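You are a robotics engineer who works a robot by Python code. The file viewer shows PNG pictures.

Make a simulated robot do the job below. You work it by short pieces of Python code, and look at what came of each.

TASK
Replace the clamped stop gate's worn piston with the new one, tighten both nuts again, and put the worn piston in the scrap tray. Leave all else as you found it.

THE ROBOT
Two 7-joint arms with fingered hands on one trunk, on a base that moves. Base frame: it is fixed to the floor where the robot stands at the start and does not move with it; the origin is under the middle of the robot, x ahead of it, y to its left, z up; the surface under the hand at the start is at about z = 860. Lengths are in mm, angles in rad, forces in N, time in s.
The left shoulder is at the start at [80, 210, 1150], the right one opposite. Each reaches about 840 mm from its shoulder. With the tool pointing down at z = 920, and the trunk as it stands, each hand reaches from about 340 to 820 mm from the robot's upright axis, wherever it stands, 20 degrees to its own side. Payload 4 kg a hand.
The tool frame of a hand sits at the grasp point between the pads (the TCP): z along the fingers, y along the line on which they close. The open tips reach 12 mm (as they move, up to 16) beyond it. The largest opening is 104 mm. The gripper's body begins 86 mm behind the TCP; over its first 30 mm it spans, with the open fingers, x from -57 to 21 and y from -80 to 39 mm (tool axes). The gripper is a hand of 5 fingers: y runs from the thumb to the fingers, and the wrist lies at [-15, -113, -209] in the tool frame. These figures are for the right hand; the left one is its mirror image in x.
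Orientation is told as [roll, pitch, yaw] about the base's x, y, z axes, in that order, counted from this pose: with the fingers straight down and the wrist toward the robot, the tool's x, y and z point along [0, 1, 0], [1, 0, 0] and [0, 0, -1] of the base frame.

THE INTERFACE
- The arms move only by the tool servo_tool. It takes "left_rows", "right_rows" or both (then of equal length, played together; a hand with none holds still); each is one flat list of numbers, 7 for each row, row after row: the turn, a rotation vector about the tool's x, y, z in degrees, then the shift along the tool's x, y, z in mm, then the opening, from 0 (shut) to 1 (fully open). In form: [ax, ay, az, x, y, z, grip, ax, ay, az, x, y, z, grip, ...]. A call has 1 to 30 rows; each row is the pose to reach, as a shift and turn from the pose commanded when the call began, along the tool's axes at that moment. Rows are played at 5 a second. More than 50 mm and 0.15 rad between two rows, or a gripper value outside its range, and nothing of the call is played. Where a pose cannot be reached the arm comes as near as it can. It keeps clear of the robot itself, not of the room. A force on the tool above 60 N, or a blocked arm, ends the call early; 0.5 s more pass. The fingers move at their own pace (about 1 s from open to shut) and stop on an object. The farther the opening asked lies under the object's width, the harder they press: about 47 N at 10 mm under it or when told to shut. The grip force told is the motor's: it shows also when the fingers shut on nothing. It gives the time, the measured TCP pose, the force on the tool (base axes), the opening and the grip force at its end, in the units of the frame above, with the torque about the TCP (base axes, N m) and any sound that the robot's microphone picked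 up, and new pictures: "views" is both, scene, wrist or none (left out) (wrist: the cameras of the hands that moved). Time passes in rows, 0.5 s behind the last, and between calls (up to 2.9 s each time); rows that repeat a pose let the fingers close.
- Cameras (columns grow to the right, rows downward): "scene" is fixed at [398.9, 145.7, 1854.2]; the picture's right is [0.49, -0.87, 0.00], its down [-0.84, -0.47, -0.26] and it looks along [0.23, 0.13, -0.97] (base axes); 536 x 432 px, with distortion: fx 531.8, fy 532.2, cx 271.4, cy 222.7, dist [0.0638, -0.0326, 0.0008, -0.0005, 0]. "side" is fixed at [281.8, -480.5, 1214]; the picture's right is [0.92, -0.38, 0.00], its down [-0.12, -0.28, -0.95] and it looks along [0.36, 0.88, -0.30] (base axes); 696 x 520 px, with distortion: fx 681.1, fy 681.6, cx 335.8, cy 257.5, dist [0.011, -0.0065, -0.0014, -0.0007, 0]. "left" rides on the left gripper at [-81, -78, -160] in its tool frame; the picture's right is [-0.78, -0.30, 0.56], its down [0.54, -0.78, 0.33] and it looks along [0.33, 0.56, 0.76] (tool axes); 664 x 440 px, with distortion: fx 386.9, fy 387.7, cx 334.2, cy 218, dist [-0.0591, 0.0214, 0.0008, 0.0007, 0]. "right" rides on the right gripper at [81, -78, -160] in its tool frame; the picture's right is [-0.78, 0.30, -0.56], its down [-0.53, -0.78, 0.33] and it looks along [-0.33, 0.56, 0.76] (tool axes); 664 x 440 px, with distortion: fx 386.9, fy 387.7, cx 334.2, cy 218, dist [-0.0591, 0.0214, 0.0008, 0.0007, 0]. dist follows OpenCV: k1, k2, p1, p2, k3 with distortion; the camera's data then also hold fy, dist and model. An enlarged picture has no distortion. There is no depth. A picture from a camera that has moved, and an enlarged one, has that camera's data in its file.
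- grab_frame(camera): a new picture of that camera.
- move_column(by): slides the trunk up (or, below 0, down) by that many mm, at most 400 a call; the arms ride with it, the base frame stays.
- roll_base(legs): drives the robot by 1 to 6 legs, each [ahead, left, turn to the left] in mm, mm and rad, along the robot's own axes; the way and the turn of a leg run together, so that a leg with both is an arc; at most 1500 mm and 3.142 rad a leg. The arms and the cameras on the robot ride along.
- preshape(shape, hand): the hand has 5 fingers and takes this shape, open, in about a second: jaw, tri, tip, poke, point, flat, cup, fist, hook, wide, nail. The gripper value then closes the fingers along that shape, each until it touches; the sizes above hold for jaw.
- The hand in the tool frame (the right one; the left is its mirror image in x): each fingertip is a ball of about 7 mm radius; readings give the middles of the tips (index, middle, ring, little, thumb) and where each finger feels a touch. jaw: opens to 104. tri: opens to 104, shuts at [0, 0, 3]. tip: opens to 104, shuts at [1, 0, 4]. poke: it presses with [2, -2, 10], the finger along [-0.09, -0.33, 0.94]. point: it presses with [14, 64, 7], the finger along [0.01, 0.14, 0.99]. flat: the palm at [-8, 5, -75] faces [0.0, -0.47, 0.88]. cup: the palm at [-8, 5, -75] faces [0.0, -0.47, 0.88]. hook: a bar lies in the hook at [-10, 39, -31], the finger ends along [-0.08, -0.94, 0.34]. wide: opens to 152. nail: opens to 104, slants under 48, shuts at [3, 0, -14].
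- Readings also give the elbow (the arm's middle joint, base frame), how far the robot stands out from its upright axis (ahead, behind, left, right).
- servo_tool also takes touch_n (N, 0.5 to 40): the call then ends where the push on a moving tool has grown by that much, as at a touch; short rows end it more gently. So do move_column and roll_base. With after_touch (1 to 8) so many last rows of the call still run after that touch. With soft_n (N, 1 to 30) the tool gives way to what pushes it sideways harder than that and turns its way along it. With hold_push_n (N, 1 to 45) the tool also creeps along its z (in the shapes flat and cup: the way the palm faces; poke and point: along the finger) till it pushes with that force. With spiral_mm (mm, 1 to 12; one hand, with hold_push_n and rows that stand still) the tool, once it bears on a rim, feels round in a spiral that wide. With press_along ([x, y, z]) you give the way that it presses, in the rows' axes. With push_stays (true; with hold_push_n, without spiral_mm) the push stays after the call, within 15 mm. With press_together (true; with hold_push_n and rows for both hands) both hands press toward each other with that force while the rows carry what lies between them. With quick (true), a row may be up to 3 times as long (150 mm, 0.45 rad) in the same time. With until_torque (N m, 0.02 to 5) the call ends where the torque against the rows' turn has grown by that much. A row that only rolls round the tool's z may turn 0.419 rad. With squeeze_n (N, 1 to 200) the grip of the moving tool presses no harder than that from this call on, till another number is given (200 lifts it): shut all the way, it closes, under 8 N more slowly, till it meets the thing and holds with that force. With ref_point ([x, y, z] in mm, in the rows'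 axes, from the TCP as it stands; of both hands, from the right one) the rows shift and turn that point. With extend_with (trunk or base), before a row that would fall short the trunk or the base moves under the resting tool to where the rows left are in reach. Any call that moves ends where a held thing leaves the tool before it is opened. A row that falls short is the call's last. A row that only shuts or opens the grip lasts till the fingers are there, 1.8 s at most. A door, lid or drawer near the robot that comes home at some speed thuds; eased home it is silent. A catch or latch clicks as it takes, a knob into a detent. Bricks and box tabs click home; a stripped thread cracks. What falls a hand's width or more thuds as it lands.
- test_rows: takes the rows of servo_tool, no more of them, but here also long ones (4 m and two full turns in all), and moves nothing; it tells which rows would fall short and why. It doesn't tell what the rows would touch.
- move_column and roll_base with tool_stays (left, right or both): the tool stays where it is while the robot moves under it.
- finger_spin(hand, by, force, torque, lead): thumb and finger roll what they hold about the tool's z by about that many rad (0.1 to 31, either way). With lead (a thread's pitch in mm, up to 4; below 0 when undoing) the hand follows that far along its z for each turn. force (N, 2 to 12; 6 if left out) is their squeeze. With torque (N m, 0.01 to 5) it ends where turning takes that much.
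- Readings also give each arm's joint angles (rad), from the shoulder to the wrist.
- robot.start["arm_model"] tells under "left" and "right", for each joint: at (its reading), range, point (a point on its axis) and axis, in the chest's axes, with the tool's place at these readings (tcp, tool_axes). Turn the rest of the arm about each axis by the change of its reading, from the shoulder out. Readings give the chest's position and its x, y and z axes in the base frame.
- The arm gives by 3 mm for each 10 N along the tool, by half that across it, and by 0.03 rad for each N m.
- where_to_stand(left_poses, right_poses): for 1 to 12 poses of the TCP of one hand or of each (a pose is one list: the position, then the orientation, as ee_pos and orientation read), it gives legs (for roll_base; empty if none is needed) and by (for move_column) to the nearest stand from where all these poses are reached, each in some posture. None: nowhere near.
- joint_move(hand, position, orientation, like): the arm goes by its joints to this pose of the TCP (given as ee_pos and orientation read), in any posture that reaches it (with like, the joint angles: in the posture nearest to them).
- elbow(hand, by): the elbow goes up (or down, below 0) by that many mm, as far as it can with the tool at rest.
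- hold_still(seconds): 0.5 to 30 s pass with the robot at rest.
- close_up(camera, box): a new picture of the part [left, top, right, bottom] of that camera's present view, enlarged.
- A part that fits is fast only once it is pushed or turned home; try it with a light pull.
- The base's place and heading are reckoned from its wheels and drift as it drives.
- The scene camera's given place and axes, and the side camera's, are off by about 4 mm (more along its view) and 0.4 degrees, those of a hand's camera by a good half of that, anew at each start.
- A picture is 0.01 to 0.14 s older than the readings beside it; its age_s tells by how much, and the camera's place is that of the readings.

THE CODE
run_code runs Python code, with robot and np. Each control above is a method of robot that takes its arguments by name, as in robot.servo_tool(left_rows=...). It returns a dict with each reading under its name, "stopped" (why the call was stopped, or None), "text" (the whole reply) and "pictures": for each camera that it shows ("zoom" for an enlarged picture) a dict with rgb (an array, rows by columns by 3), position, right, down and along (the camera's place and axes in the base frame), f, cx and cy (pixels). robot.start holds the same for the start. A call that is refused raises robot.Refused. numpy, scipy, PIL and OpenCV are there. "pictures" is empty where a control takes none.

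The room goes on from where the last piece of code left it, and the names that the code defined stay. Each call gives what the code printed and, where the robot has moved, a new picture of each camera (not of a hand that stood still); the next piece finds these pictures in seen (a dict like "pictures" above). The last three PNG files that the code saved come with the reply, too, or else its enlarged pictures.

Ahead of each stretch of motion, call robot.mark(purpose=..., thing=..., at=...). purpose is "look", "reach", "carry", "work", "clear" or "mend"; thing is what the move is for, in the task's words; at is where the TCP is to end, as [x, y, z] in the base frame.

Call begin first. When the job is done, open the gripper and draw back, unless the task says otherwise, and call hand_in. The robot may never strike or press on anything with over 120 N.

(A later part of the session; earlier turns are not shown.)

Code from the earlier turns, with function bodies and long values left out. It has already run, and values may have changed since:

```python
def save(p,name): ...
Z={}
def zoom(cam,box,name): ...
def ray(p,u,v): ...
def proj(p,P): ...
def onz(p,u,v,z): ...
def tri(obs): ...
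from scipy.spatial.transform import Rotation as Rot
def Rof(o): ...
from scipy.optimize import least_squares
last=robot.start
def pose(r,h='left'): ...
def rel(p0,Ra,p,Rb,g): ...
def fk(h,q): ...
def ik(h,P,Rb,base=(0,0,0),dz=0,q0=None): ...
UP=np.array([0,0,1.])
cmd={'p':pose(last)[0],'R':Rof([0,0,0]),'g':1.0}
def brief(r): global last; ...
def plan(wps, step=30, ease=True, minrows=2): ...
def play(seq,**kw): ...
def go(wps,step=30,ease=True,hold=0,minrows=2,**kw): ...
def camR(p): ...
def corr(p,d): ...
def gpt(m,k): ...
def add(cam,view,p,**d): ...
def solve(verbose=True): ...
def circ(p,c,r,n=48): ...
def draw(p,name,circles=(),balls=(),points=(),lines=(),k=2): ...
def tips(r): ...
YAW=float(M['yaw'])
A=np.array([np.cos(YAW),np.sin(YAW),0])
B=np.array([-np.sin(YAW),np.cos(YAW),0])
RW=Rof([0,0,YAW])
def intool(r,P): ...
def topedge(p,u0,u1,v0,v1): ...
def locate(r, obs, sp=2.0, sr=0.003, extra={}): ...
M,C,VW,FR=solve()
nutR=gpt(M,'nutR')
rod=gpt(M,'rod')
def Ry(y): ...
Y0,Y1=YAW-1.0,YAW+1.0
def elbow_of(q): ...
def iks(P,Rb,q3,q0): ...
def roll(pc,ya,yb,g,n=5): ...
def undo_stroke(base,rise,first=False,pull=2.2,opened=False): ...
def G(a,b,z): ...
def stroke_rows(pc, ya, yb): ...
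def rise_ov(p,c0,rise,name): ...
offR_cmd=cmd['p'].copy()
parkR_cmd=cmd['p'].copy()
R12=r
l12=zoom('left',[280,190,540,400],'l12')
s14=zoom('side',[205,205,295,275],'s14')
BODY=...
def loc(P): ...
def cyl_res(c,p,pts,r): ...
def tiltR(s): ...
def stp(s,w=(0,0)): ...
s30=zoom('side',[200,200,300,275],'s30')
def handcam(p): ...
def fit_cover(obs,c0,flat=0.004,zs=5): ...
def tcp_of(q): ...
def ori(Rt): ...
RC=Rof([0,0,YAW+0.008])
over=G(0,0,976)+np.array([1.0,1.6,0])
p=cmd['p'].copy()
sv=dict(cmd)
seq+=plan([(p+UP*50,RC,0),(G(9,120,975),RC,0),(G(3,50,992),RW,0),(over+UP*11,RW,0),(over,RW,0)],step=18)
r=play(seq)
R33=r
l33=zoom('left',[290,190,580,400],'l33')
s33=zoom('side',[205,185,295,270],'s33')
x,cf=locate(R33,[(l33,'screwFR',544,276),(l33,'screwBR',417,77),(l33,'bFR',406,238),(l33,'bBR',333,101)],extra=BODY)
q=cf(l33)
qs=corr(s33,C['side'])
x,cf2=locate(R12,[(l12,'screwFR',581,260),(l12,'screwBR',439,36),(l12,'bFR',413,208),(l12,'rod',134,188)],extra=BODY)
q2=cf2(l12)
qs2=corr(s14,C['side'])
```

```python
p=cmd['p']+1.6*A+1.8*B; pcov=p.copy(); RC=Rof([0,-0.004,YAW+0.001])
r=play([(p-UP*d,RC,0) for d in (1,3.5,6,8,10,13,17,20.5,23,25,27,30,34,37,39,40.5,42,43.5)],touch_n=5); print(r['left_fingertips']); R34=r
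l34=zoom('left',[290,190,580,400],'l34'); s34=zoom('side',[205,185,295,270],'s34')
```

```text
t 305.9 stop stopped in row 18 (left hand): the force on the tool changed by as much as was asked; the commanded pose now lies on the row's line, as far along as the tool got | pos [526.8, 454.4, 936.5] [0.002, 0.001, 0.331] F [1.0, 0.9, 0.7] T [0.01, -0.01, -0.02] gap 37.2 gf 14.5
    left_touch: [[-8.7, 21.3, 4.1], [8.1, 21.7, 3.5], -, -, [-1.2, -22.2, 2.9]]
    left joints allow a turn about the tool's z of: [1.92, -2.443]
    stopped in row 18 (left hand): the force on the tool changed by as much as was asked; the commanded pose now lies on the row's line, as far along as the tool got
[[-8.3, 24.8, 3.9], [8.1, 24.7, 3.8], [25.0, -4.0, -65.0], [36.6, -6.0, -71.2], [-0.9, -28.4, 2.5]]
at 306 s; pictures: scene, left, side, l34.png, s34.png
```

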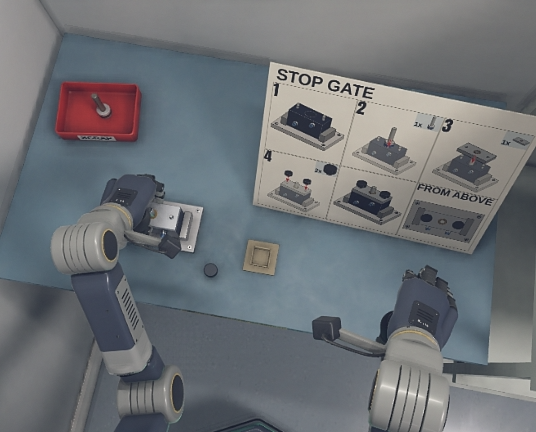

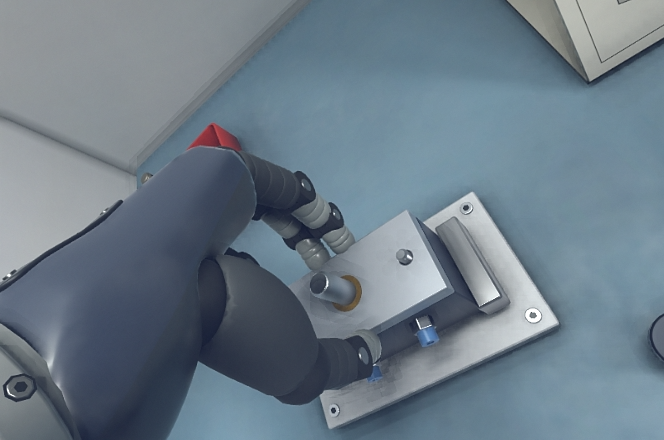

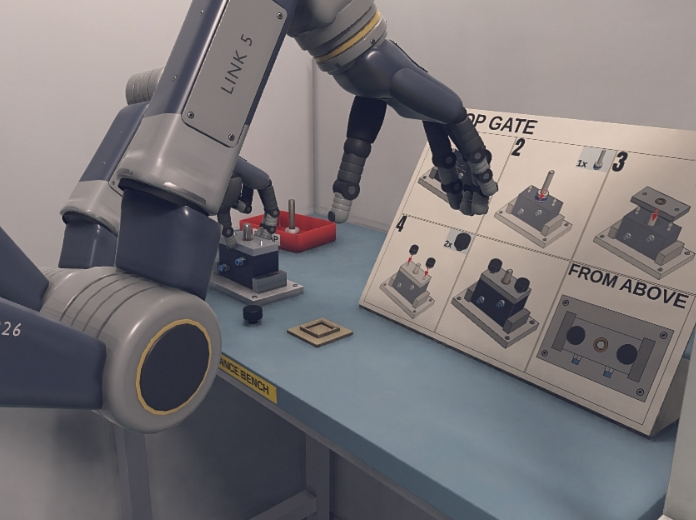

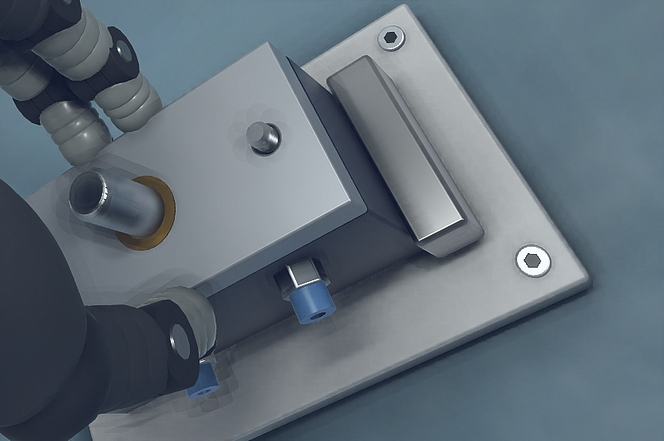

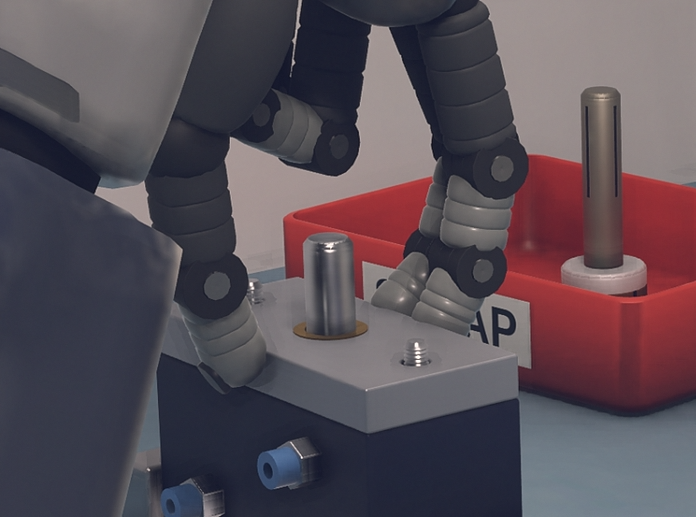

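```python
cmd['p']=np.array([pcov[0],pcov[1],935.7]); cmd['R']=RC; p=cmd['p'].copy()
robot.mark(purpose='clear',thing='cover plate',at=[float(x) for x in p+UP*45])
RWc=Rof([-0.002,-0.004,YAW-0.002])
seq=[(p,RC,0.54),(p+UP*4,RC,0.6)]
sv=dict(cmd); cmd['p']=p+UP*4; cmd['g']=.6
seq+=plan([(p+UP*38,RWc,0.62),(G(-35,-60,982),RWc,0.65),(G(-66,-108,950),RWc,0.7),(parkR_cmd+UP*42,RWc,0.7)],step=24); cmd.update(sv)
r=play(seq)
robot.mark(purpose='reach',thing='right nut',at=[float(x) for x in parkR_cmd])
r=robot.preshape(shape='tip',hand='left'); brief(r); cmd['g']=1.0; R35=r
l35=zoom('left',[320,240,440,350],'l35'); s35=zoom('side',[215,290,295,355],'s35'); t35=zoom('side',[200,205,300,275],'t35')
```

```text
t 309.9 stop None | pos [496.3, 320.5, 918.6] [0.003, 0.003, 0.321] F [-0.3, 0.2, 0.2] T [0.01, 0.05, 0.01] gap 74.1 gf 0.0
    left joints allow a turn about the tool's z of: [3.491, -3.316]
t 310.9 stop None | pos [496.3, 320.8, 918.8] [0.002, 0.003, 0.323] F [-0.6, -0.1, 0.3] T [-0.04, -0.04, -0.02] gap 97.3 gf 0.1
at 311 s; pictures: scene, left, side, l35.png, s35.png, t35.png
```

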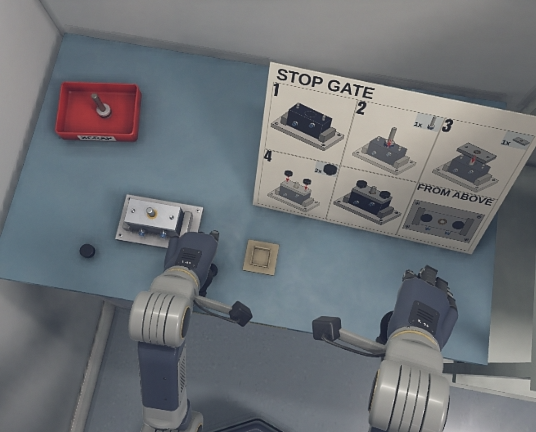

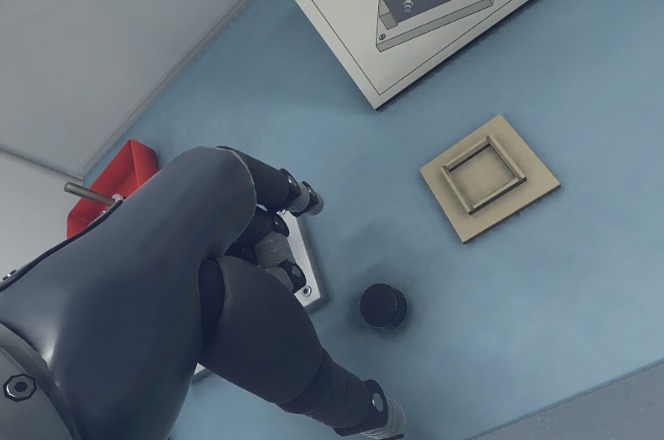

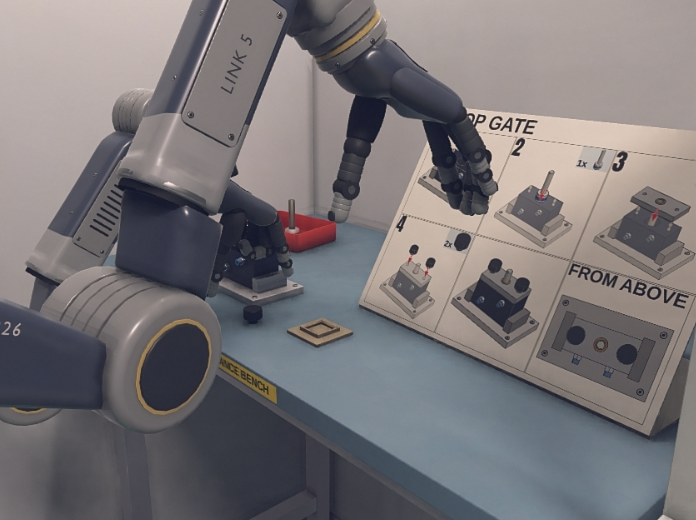

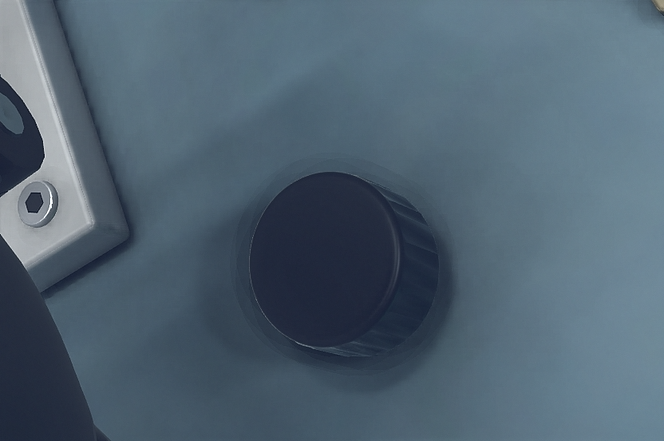

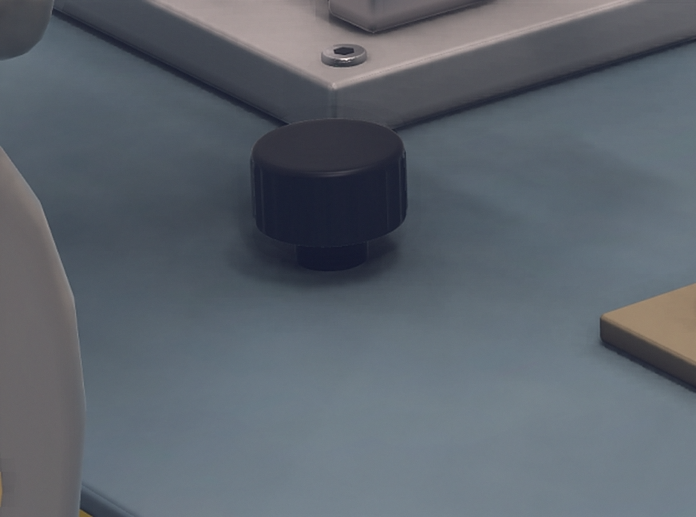

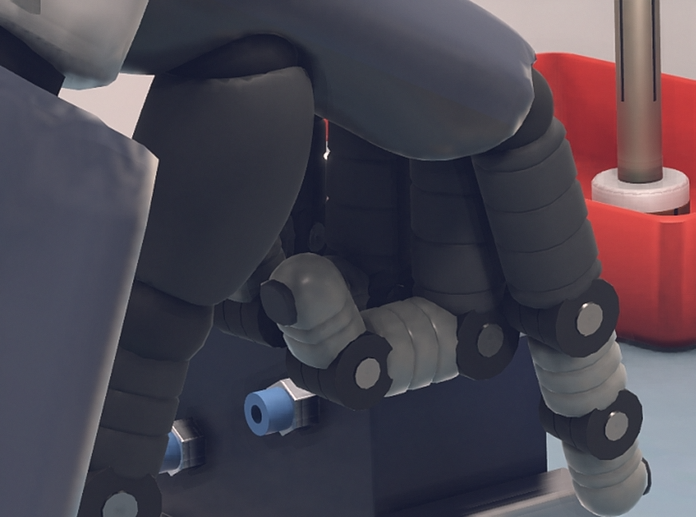

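```python
nR,e=tri([(handcam(l35),326,259),(corr(s35,C['side']),328,148)]); print(nR,e,onz(corr(s35,C['side']),328,148,880.5))
x,cf=locate(R35,[(l35,'screwFR',35,203),(l35,'n',326,259)],extra={'n':onz(corr(s35,C['side']),328,148,880.5)})
tp,Rt=tcp_of(handcam(l35)); n_=onz(handcam(l35),326,259,880.7); d=n_-2.3*UP+0.7*A+0.3*B-tp; print(d,tp,ori(Rt))
p=cmd['p']+d
r=go([(p+UP*20,RWc,0.55),(p,RWc,0.36)],step=11,squeeze_n=12); print(r['left_fingertips']); R36=r
l36=zoom('left',[290,230,430,360],'l36'); s36=zoom('side',[215,290,295,355],'s36')
```

```text
[496.3 322.3 879.5] [0.1, 0.1] [495.54581099 319.8967017  880.5       ]
res [-0.6  0.8  0.6 -0.7] shift [-0.82 -2.12  0.62] rot [0.0006 0.0001 0.0025] tcp [495.5 318.7 919.4]
[  0.75889126   1.20396928 -41.02111709] [495.90510083 320.99715568 919.42111709] [0.0023 0.0048 0.3238]
t 312.7 stop None | pos [496.3, 322.1, 879.6] [0.002, 0.003, 0.323] F [-0.2, 0.2, 0.3] T [0.03, 0.02, -0.01] gap 38.0 gf 0.0
    left joints allow a turn about the tool's z of: [3.491, -3.316]
[[-0.5, 23.4, 3.7], [8.6, -3.7, -46.8], [24.8, -6.8, -55.0], [35.5, -8.8, -61.9], [0.1, -27.0, 2.5]]
at 313 s; pictures: scene, left, side, l36.png, s36.png
```

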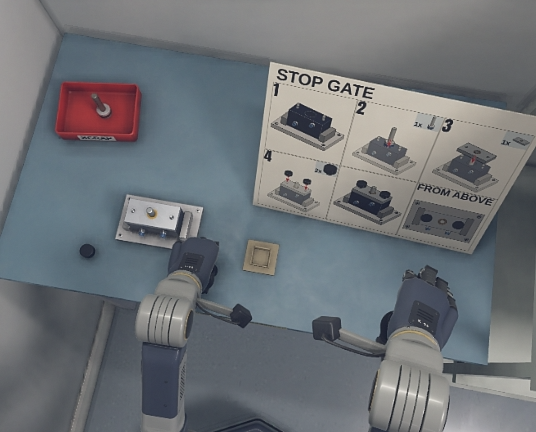

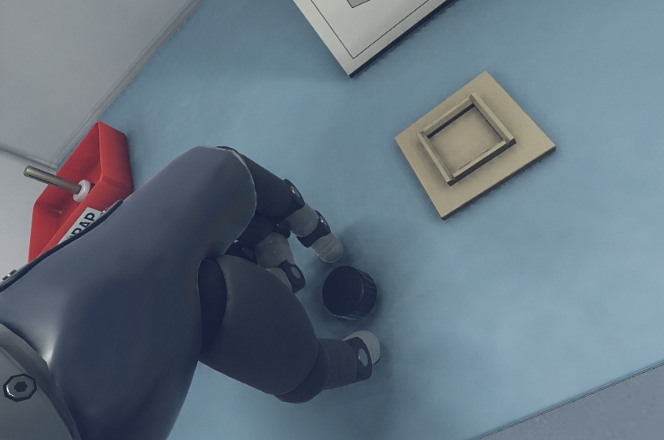

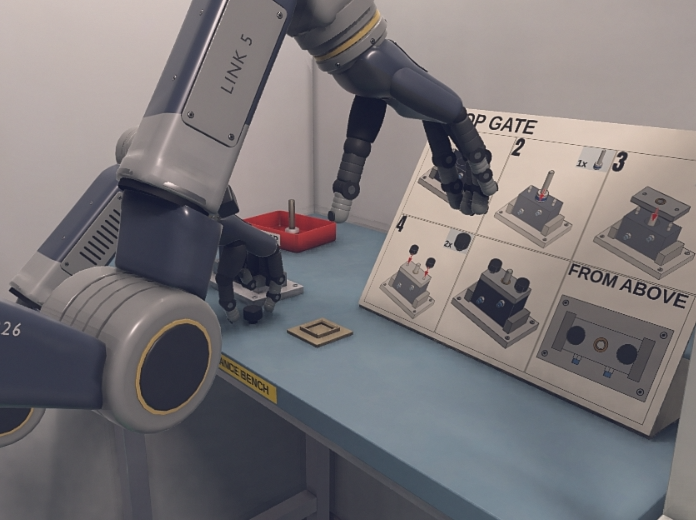

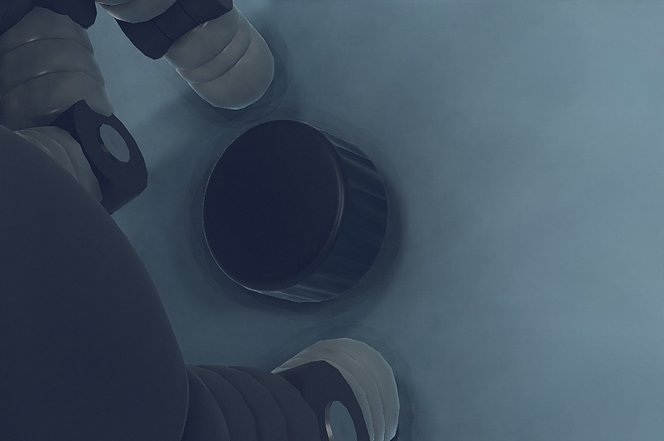

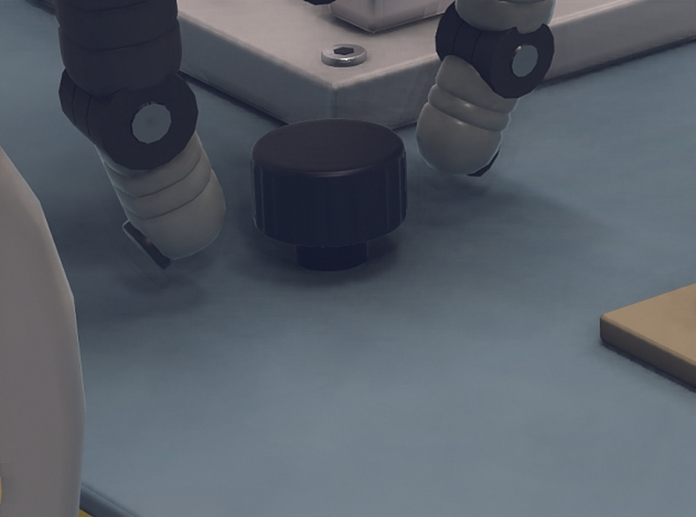

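```python
def intool_px(p,u,v,z):
    q=handcam(p); tp,Rt=tcp_of(q); o,d=ray(q,u,v); o=Rt.T@(o-tp); d=Rt.T@d; return (o+d*(z-o[2])/d[2]).round(2)
for nm,(u,v) in dict(l8b=(261,211),l8a=(264,208),l6b=(252,211),l6a=(254,211),l36=(273,205)).items():
    print(nm,[intool_px(Z[nm],u,v,z) for z in (-1,-2.5,-4)])
qs=corr(s36,C['side']); n0=onz(qs,328,148,880.0)
idx=intool_px(l36,228,66,3.6); print('index in tool',idx)
# hand offset that explains the index tip in the side view and the nut in the hand view
q=handcam(l36); tp,Rt=tcp_of(q)
def res(x):
    q2=dict(q); q2['position']=q['position']+x
    return np.r_[proj(q2,n0)-[273,205],proj(qs,tp+x+Rt@idx)-[459,138]]
s=least_squares(res,np.zeros(3)); print(s.fun.round(1),s.x.round(2),'nut in tool',(Rt.T@(n0-tp-s.x)).round(2))
```

```text
l8b [array([ 1.6 ,  0.81, -1.  ]), array([ 0.83,  0.09, -2.5 ]), array([ 0.06, -0.64, -4.  ])]
l8a [array([ 0.97,  0.97, -1.  ]), array([ 0.21,  0.25, -2.5 ]), array([-0.55, -0.48, -4.  ])]
l6b [array([ 3.  ,  1.56, -1.  ]), array([ 2.22,  0.83, -2.5 ]), array([ 1.44,  0.09, -4.  ])]
l6a [array([ 2.69,  1.39, -1.  ]), array([ 1.91,  0.66, -2.5 ]), array([ 1.13, -0.07, -4.  ])]
l36 [array([-0.57,  0.64, -1.  ]), array([-1.32, -0.08, -2.5 ]), array([-2.06, -0.8 , -4.  ])]
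index in tool [ 1.08 27.77  3.6 ]
[ 0. -0.  0. -0.] [ 0.64 -1.24 -1.76] nut in tool [-1.41 -0.15 -2.67]
at 313 s; pictures: none, as the robot has not moved
```

```python
p=cmd['p']-1.2*B+0.4*A-0.4*UP
r=play([(p,RWc,0.28),(p,RWc,0.0),(p,RWc,0.0),(p,RWc,0.0)],squeeze_n=8); print(r['left_fingertips'])
l37=zoom('left',[290,230,430,360],'l37'); s37=zoom('side',[215,290,295,355],'s37')
def Ryc(y): return Rof([-0.002,-0.004,y])
if 'left_touch' in r and r['left_finger_gap']>14:
    robot.mark(purpose='carry',thing='right nut',at=[float(x) for x in nutR+UP*2])
    over=np.array([offR_cmd[0],offR_cmd[1],964.5])
    seq=[(p+UP*3,RWc,0),(p+UP*10,RWc,0)]
    sv=dict(cmd); cmd['p']=p+UP*10
    seq+=plan([(p+UP*50,Ryc(0.42),0),(G(-48,-92,962),Ryc(0.75),0),(over+UP*13-B*10-A*6,Ryc(Y1-.12),0),(over+UP*6,Ryc(Y1-.02),0),(over,Ryc(Y1),0)],step=20); cmd.update(sv)
    r=play(seq); print(r['left_fingertips']); R38=r
    l38=zoom('left',[290,230,430,360],'l38'); l38b=zoom('left',[300,190,520,420],'l38b'); s38=zoom('side',[235,210,290,255],'s38')
```

```text
t 314.2 stop None | pos [495.6, 322.1, 877.6] [0.002, 0.003, 0.323] F [0.2, -0.1, 0.3] T [-0.01, 0.02, 0.0] gap 17.9 gf 8.2
    left_mean force: [-0.12, -0.19, 0.23]
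    left_touch: [[-0.1, 10.9, 3.6], -, -, -, [0.4, -11.9, 1.7]]
    right_mean force: [-0.08, -0.02, -0.25]
    left joints allow a turn about the tool's z of: [3.491, -3.316]
[[-0.5, 15.0, 4.2], [9.0, -2.0, -51.2], [25.4, -7.6, -60.5], [36.3, -6.9, -66.6], [-0.9, -18.5, 3.3]]
t 318.4 stop None | pos [538.6, 419.7, 963.9] [0.001, -0.003, 1.327] F [0.1, 0.3, -0.8] T [0.03, -0.03, 0.01] gap 17.8 gf 7.5
    left_touch: [[-0.1, 11.3, 4.5], -, -, -, [-0.1, -11.9, 1.5]]
    left joints allow a turn about the tool's z of: [2.967, -1.222]
[[-0.5, 15.0, 4.2], [7.8, -1.6, -58.5], [24.4, -5.3, -65.4], [36.9, -6.0, -69.5], [-0.3, -18.0, 2.7]]
at 318 s; pictures: scene, left, side, l38.png, l38b.png, s38.png
```

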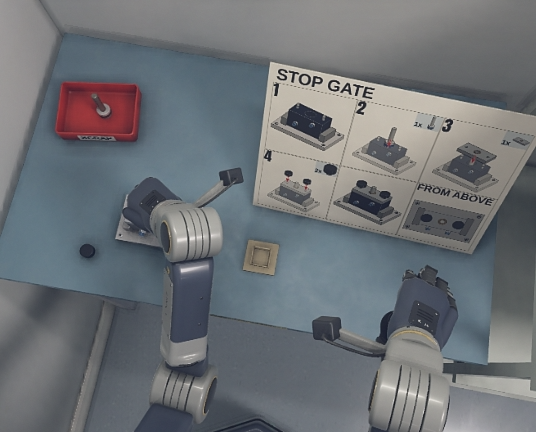

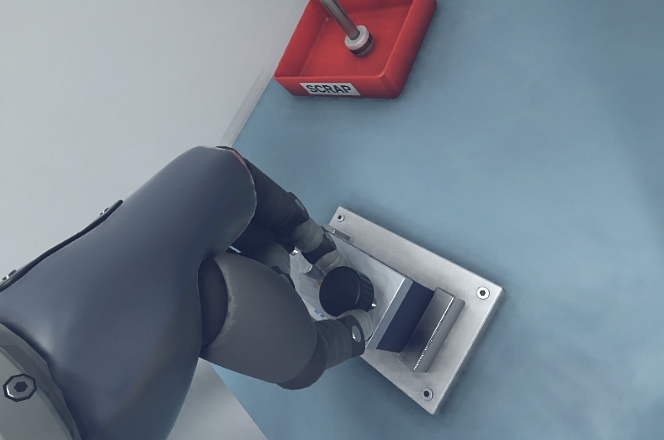

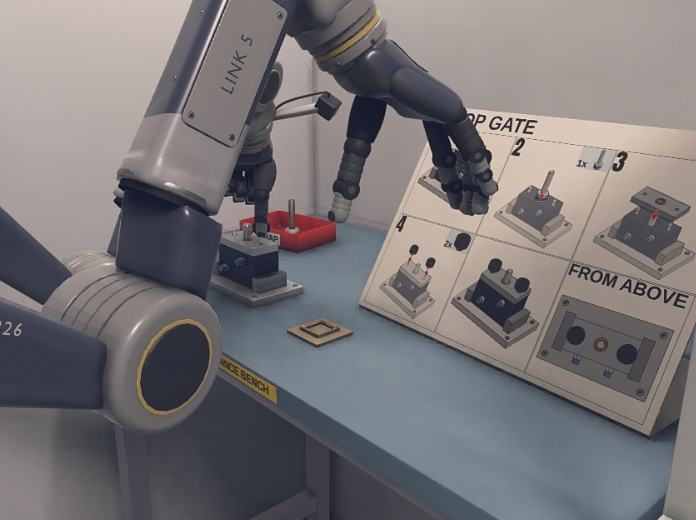

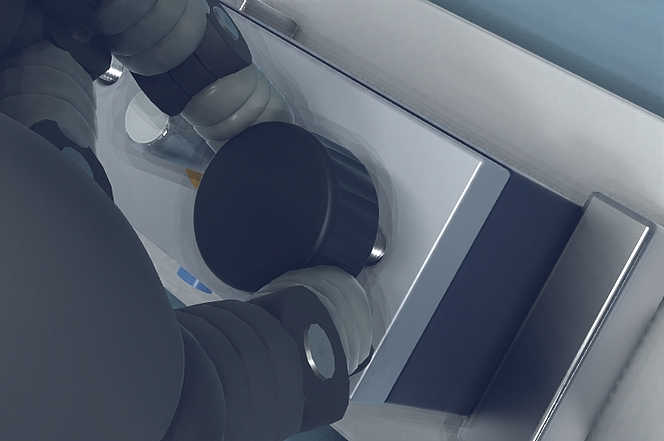

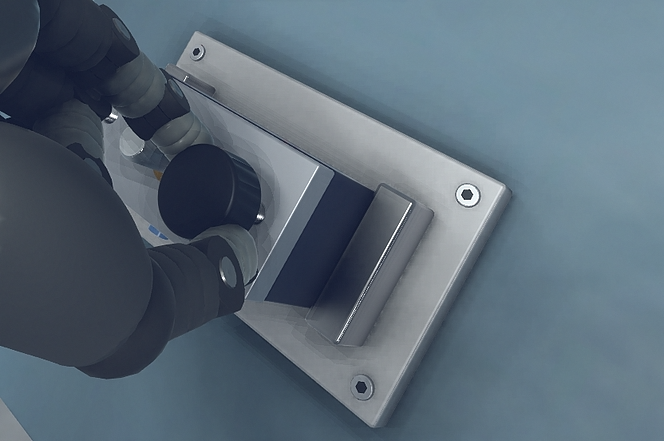

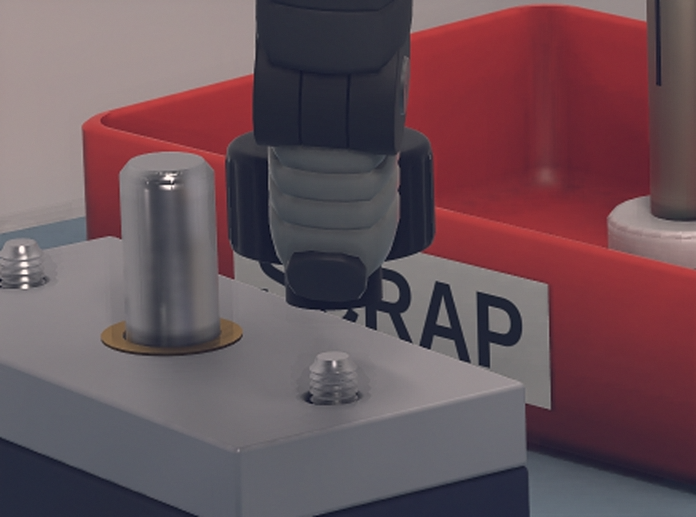

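```python
x,cf=locate(R38,[(l38b,'screwBR',467,195),(l38b,'screwFR',361,387),(l38b,'screwBL',198,52),(l38b,'bBR',334,172),(l38,'bBR',511,172)],extra=BODY)
q=cf(l38); qs=corr(s38,C['side']); print(tcp_of(q)[0],ori(tcp_of(q)[1]))
# nut top height from the side view: collar bottom centre
cb=onz(q,263,208,0); 
def res(x): return np.r_[proj(q,x)-[263,207.5],proj(qs,x-UP*19.7)-[333.5,296]]
s=least_squares(res,nutR+UP*12); print(s.fun.round(1),loc(s.x),'stud',loc(BODY['studR']),proj(qs,G(0,-35.07,940.7)))
draw(q,'ov',circles=[(s.x,12.5),(s.x-UP*12.8,12.5),(G(0,-35.07,935.4),3)])
draw(qs,'ov2',circles=[(s.x,12.5),(s.x-UP*12.8,12.5),(s.x-UP*19.7,6),(G(0,-35.07,935.4),3)])
```

```text
res [ 0.4  0.3  0.3 -0.5 -0.2 -0.2  0.5 -0.  -0.5  0.2] shift [ 0.07 -0.38  0.01] rot [ 0.0003 -0.0007 -0.0002] tcp [538.7 419.3 963.9]
[538.91566785 417.68389994 965.5987946 ] [-3.0000e-04 -5.1000e-03  1.3268e+00]
[ 0. -0. -0. -0.] [-1.800e-01 -3.585e+01  9.682e+02] stud [  0.   -35.05 941.5 ] [332.92554228 354.98434758]
at 318 s; pictures: ov.png, ov2.png
```

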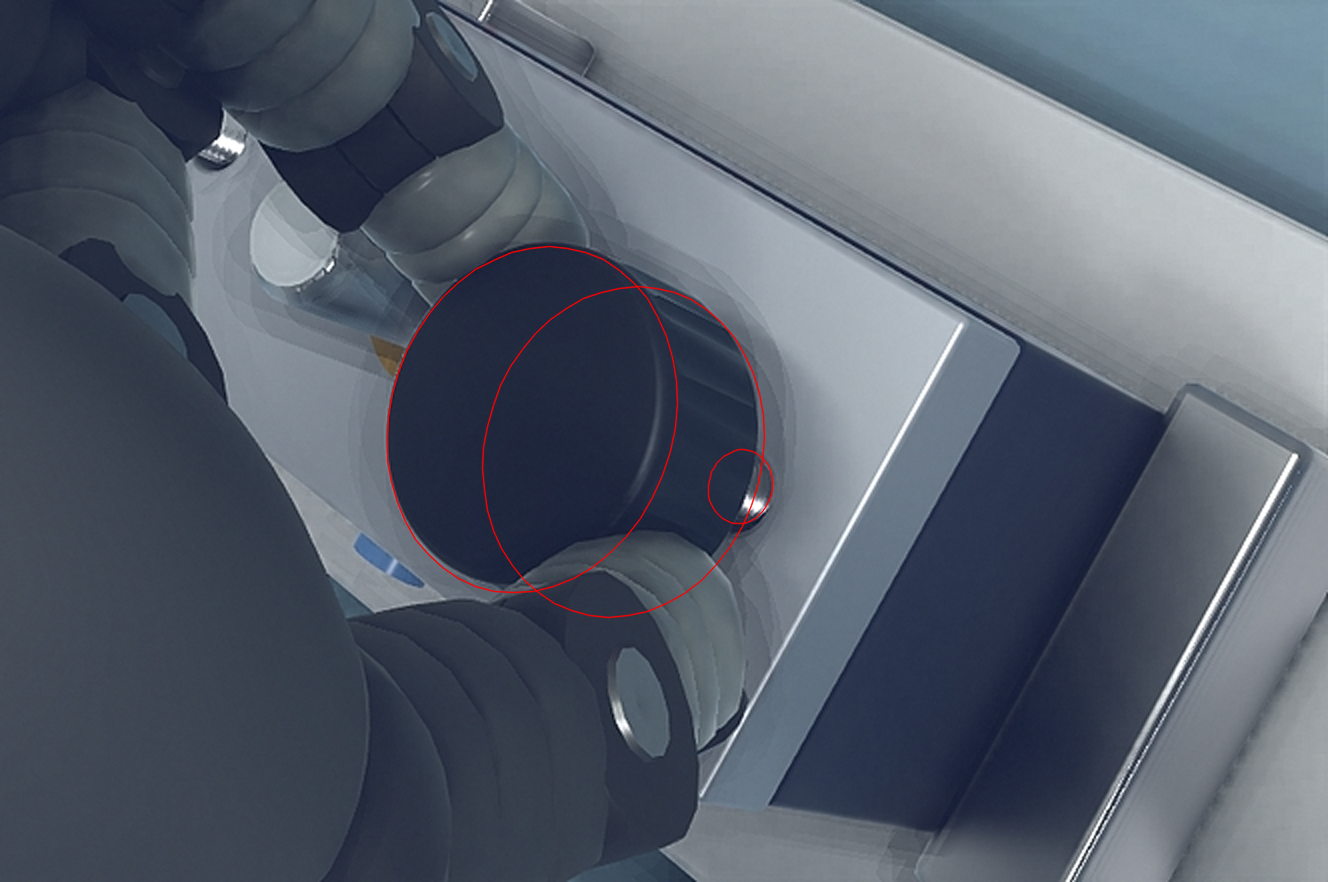

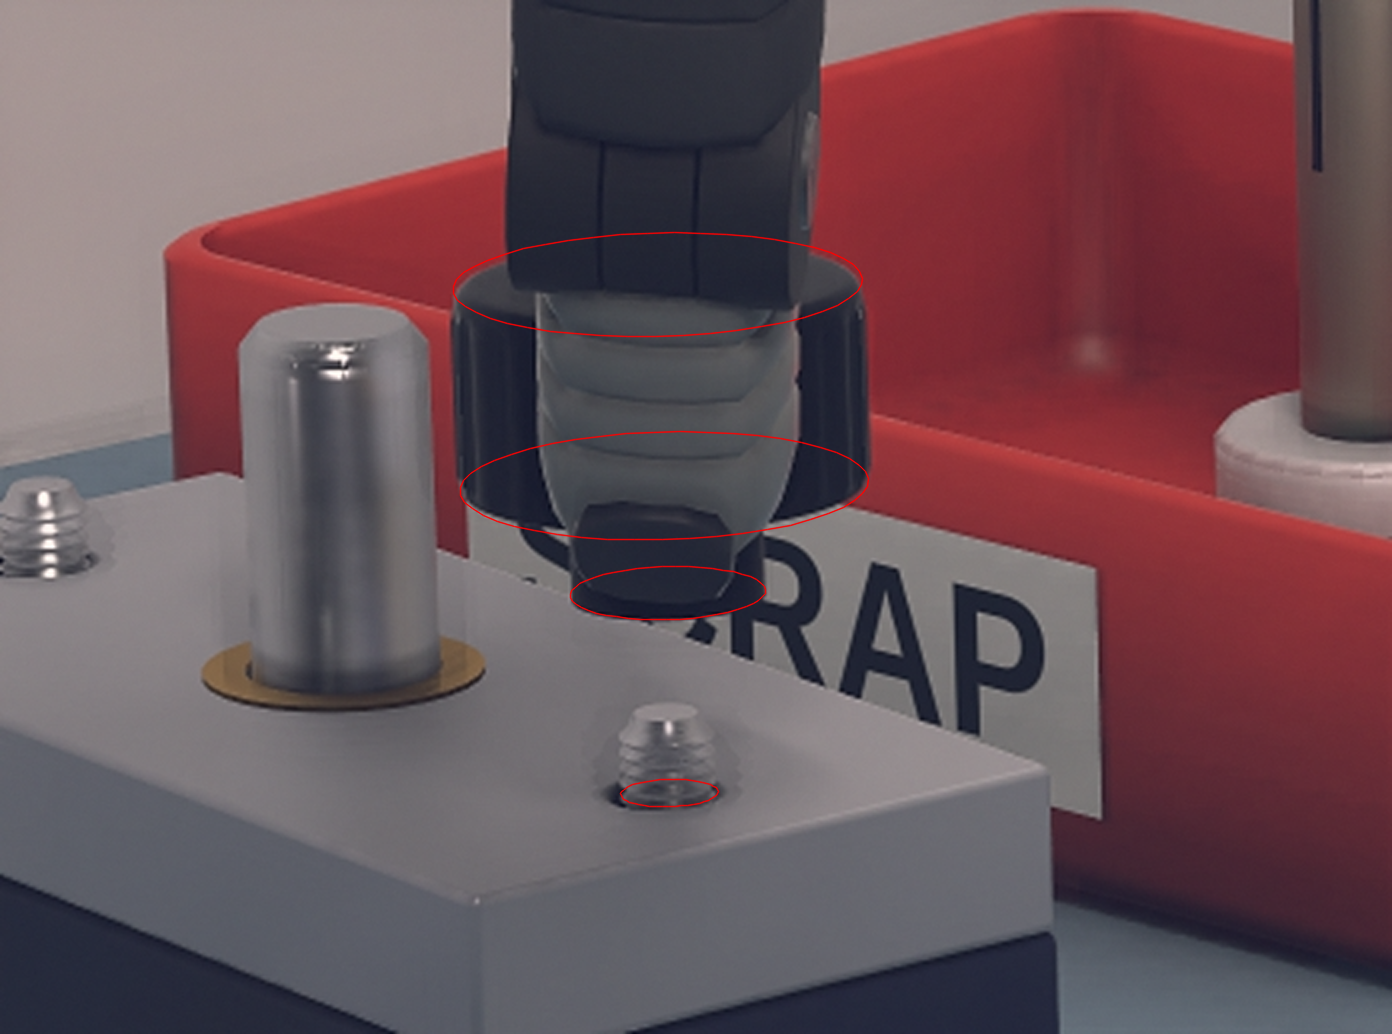

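```python
p=cmd['p']+0.15*A+0.6*B; pn=p.copy()
r=play([(p-UP*d,Ryc(Y1),0) for d in (2,4.5,6.5,7.7,8.7,9.7,10.7,11.7)],touch_n=2.5); print(r['left_fingertips']); R39=r
l39=zoom('left',[290,230,430,360],'l39'); s39=zoom('side',[235,210,290,255],'s39'); rise_ov(s39,nutR,4.3,'ov')
```

```text
t 320.5 stop stopped in row 8 (left hand): the force on the tool changed by as much as was asked; the commanded pose now lies on the row's line, as far along as the tool got | pos [537.7, 420.0, 956.2] [0.001, -0.004, 1.329] F [0.8, 1.1, 0.3] T [0.03, -0.03, 0.0] gap 17.7 gf 8.1
    left_touch: [[0.0, 10.2, 3.9], -, -, -, [0.0, -11.2, 2.0]]
    left joints allow a turn about the tool's z of: [2.967, -1.396]
    stopped in row 8 (left hand): the force on the tool changed by as much as was asked; the commanded pose now lies on the row's line, as far along as the tool got
[[-0.5, 15.0, 4.2], [7.8, -1.6, -58.5], [24.3, -4.4, -65.7], [36.9, -6.0, -69.5], [-0.3, -18.0, 2.7]]
at 320 s; pictures: scene, left, side, l39.png, s39.png, ov.png
```

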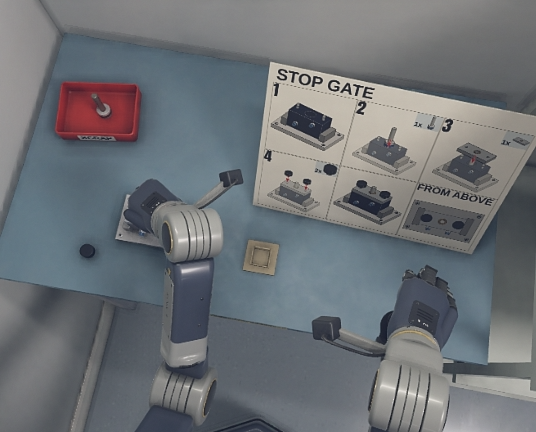

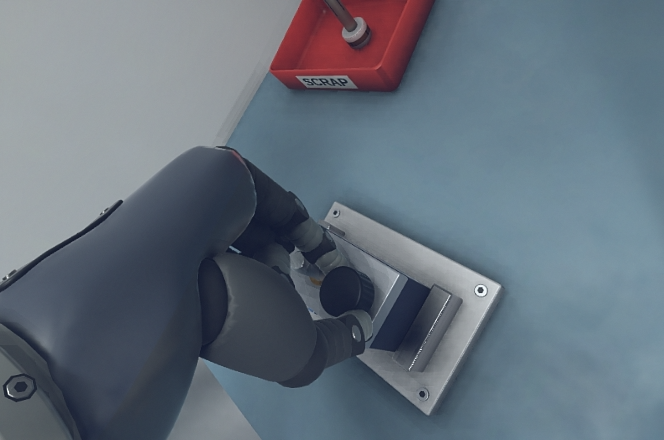

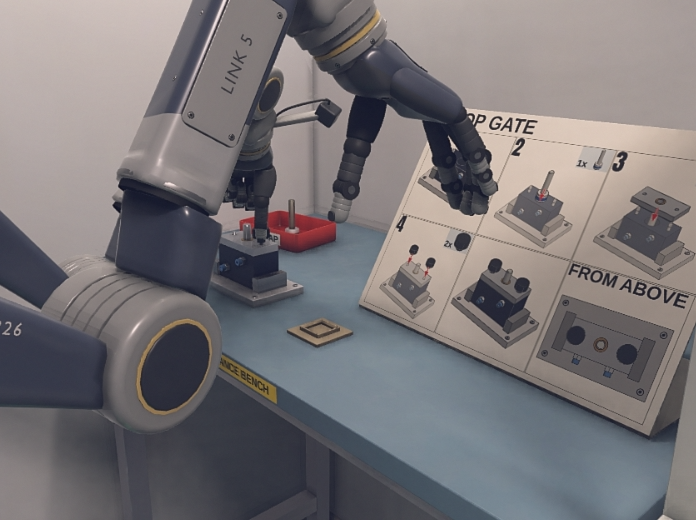

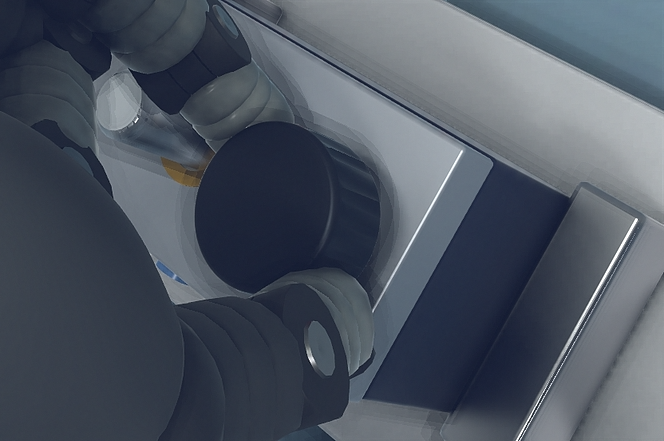

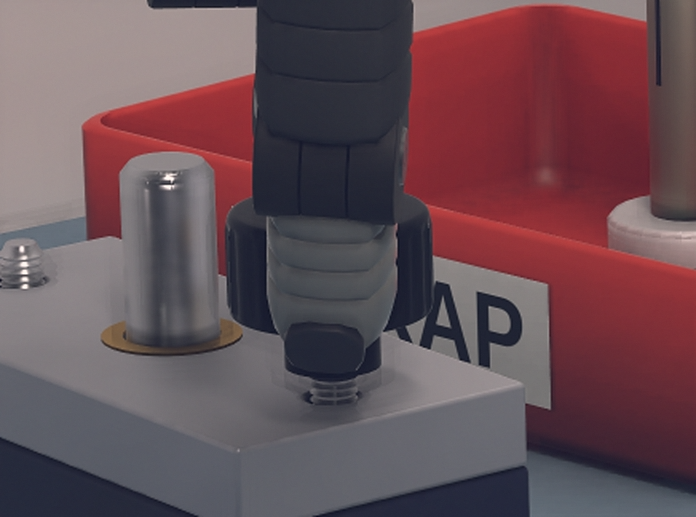

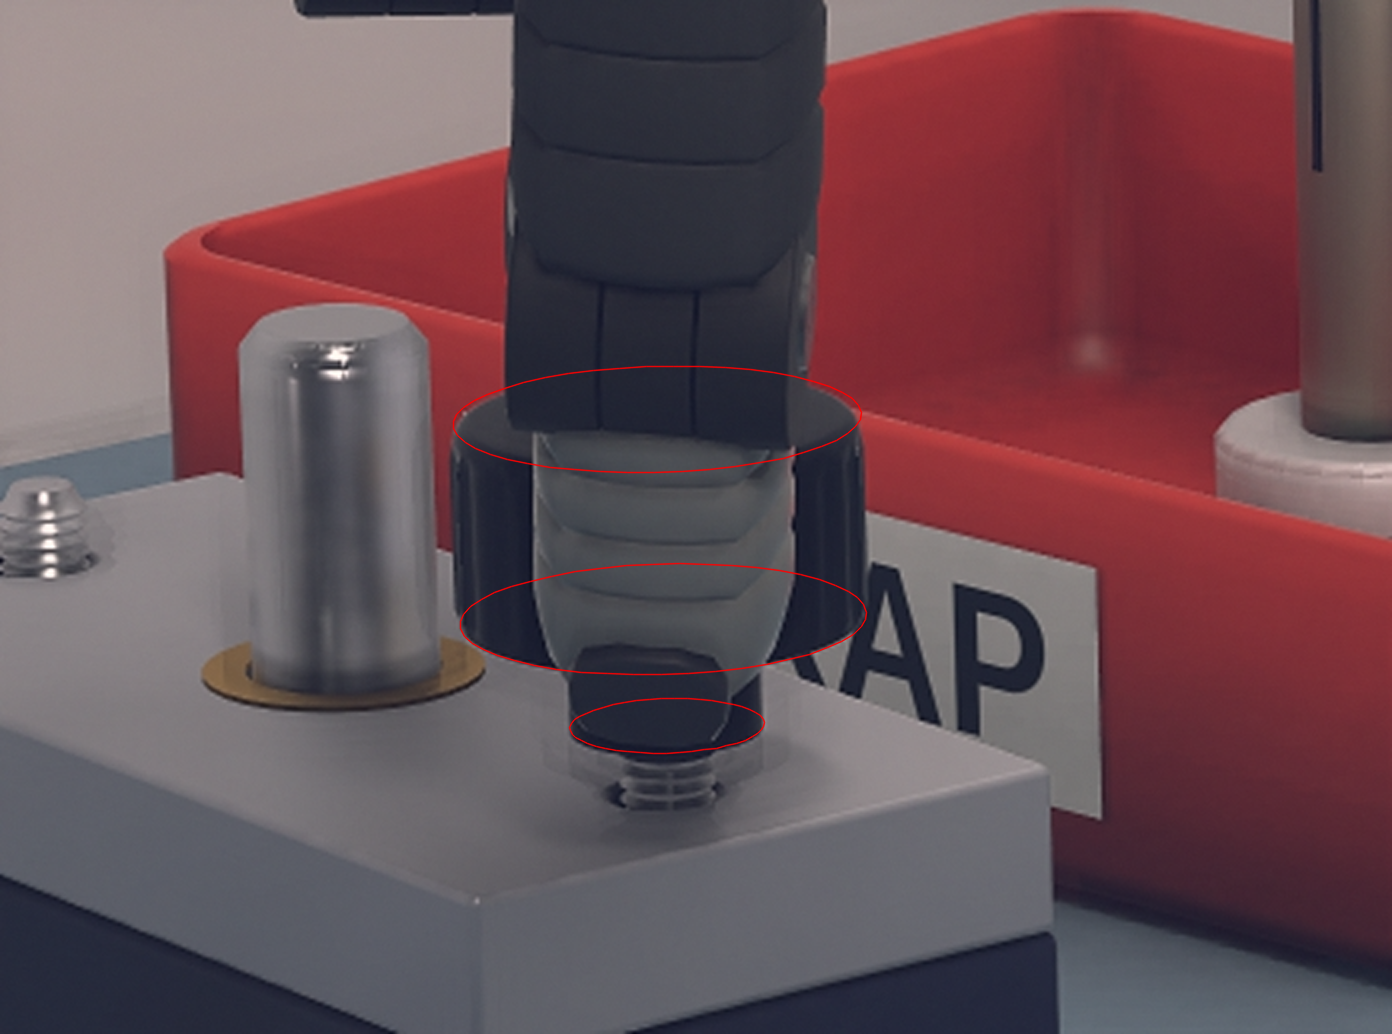

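```python
cmd['p']=np.array([pn[0],pn[1],955.2]); cmd['R']=Ryc(Y1)
robot.mark(purpose='work',thing='right nut',at=[float(x) for x in nutR-2.6*UP])
def roll(pc,ya,yb,g,n=5):
    return [(pc,Ryc(ya+(yb-ya)*s),g) for s in np.arange(1,n+1)/n]
pc=cmd['p']+np.array([0.1,0.1,-0.9])
def fastok(pc,ya,yb,g,n):
    # pure rolls about the tool's own z, so that they count as roll-only rows
    return [(pc,Ryc(ya)@Rot.from_rotvec([0,0,-(yb-ya)*s]).as_matrix(),g) for s in np.arange(1,n+1)/n]
seq=[(pc,Ryc(Y1),0)]+roll(pc,Y1,Y0,0,8)
try: r=play(seq,until_torque=0.1)
except robot.Refused as e: print('refused',e)
R40=last
s40=zoom('side',[235,210,290,255],'s40'); rise_ov(s40,nutR,3.7,'ov')
```

```text
t 322.7 stop None | pos [539.3, 418.4, 956.5] [-0.009, -0.003, -0.68] F [4.2, 0.4, -0.2] T [0.0, -0.07, 0.03] gap 17.4 gf 8.2
    left_touch: [[-0.7, 12.9, 3.3], -, -, -, [0.9, -12.1, 2.5]]
    left joints allow a turn about the tool's z of: [1.047, -3.316]
at 323 s; pictures: scene, left, side, s40.png, ov.png
```

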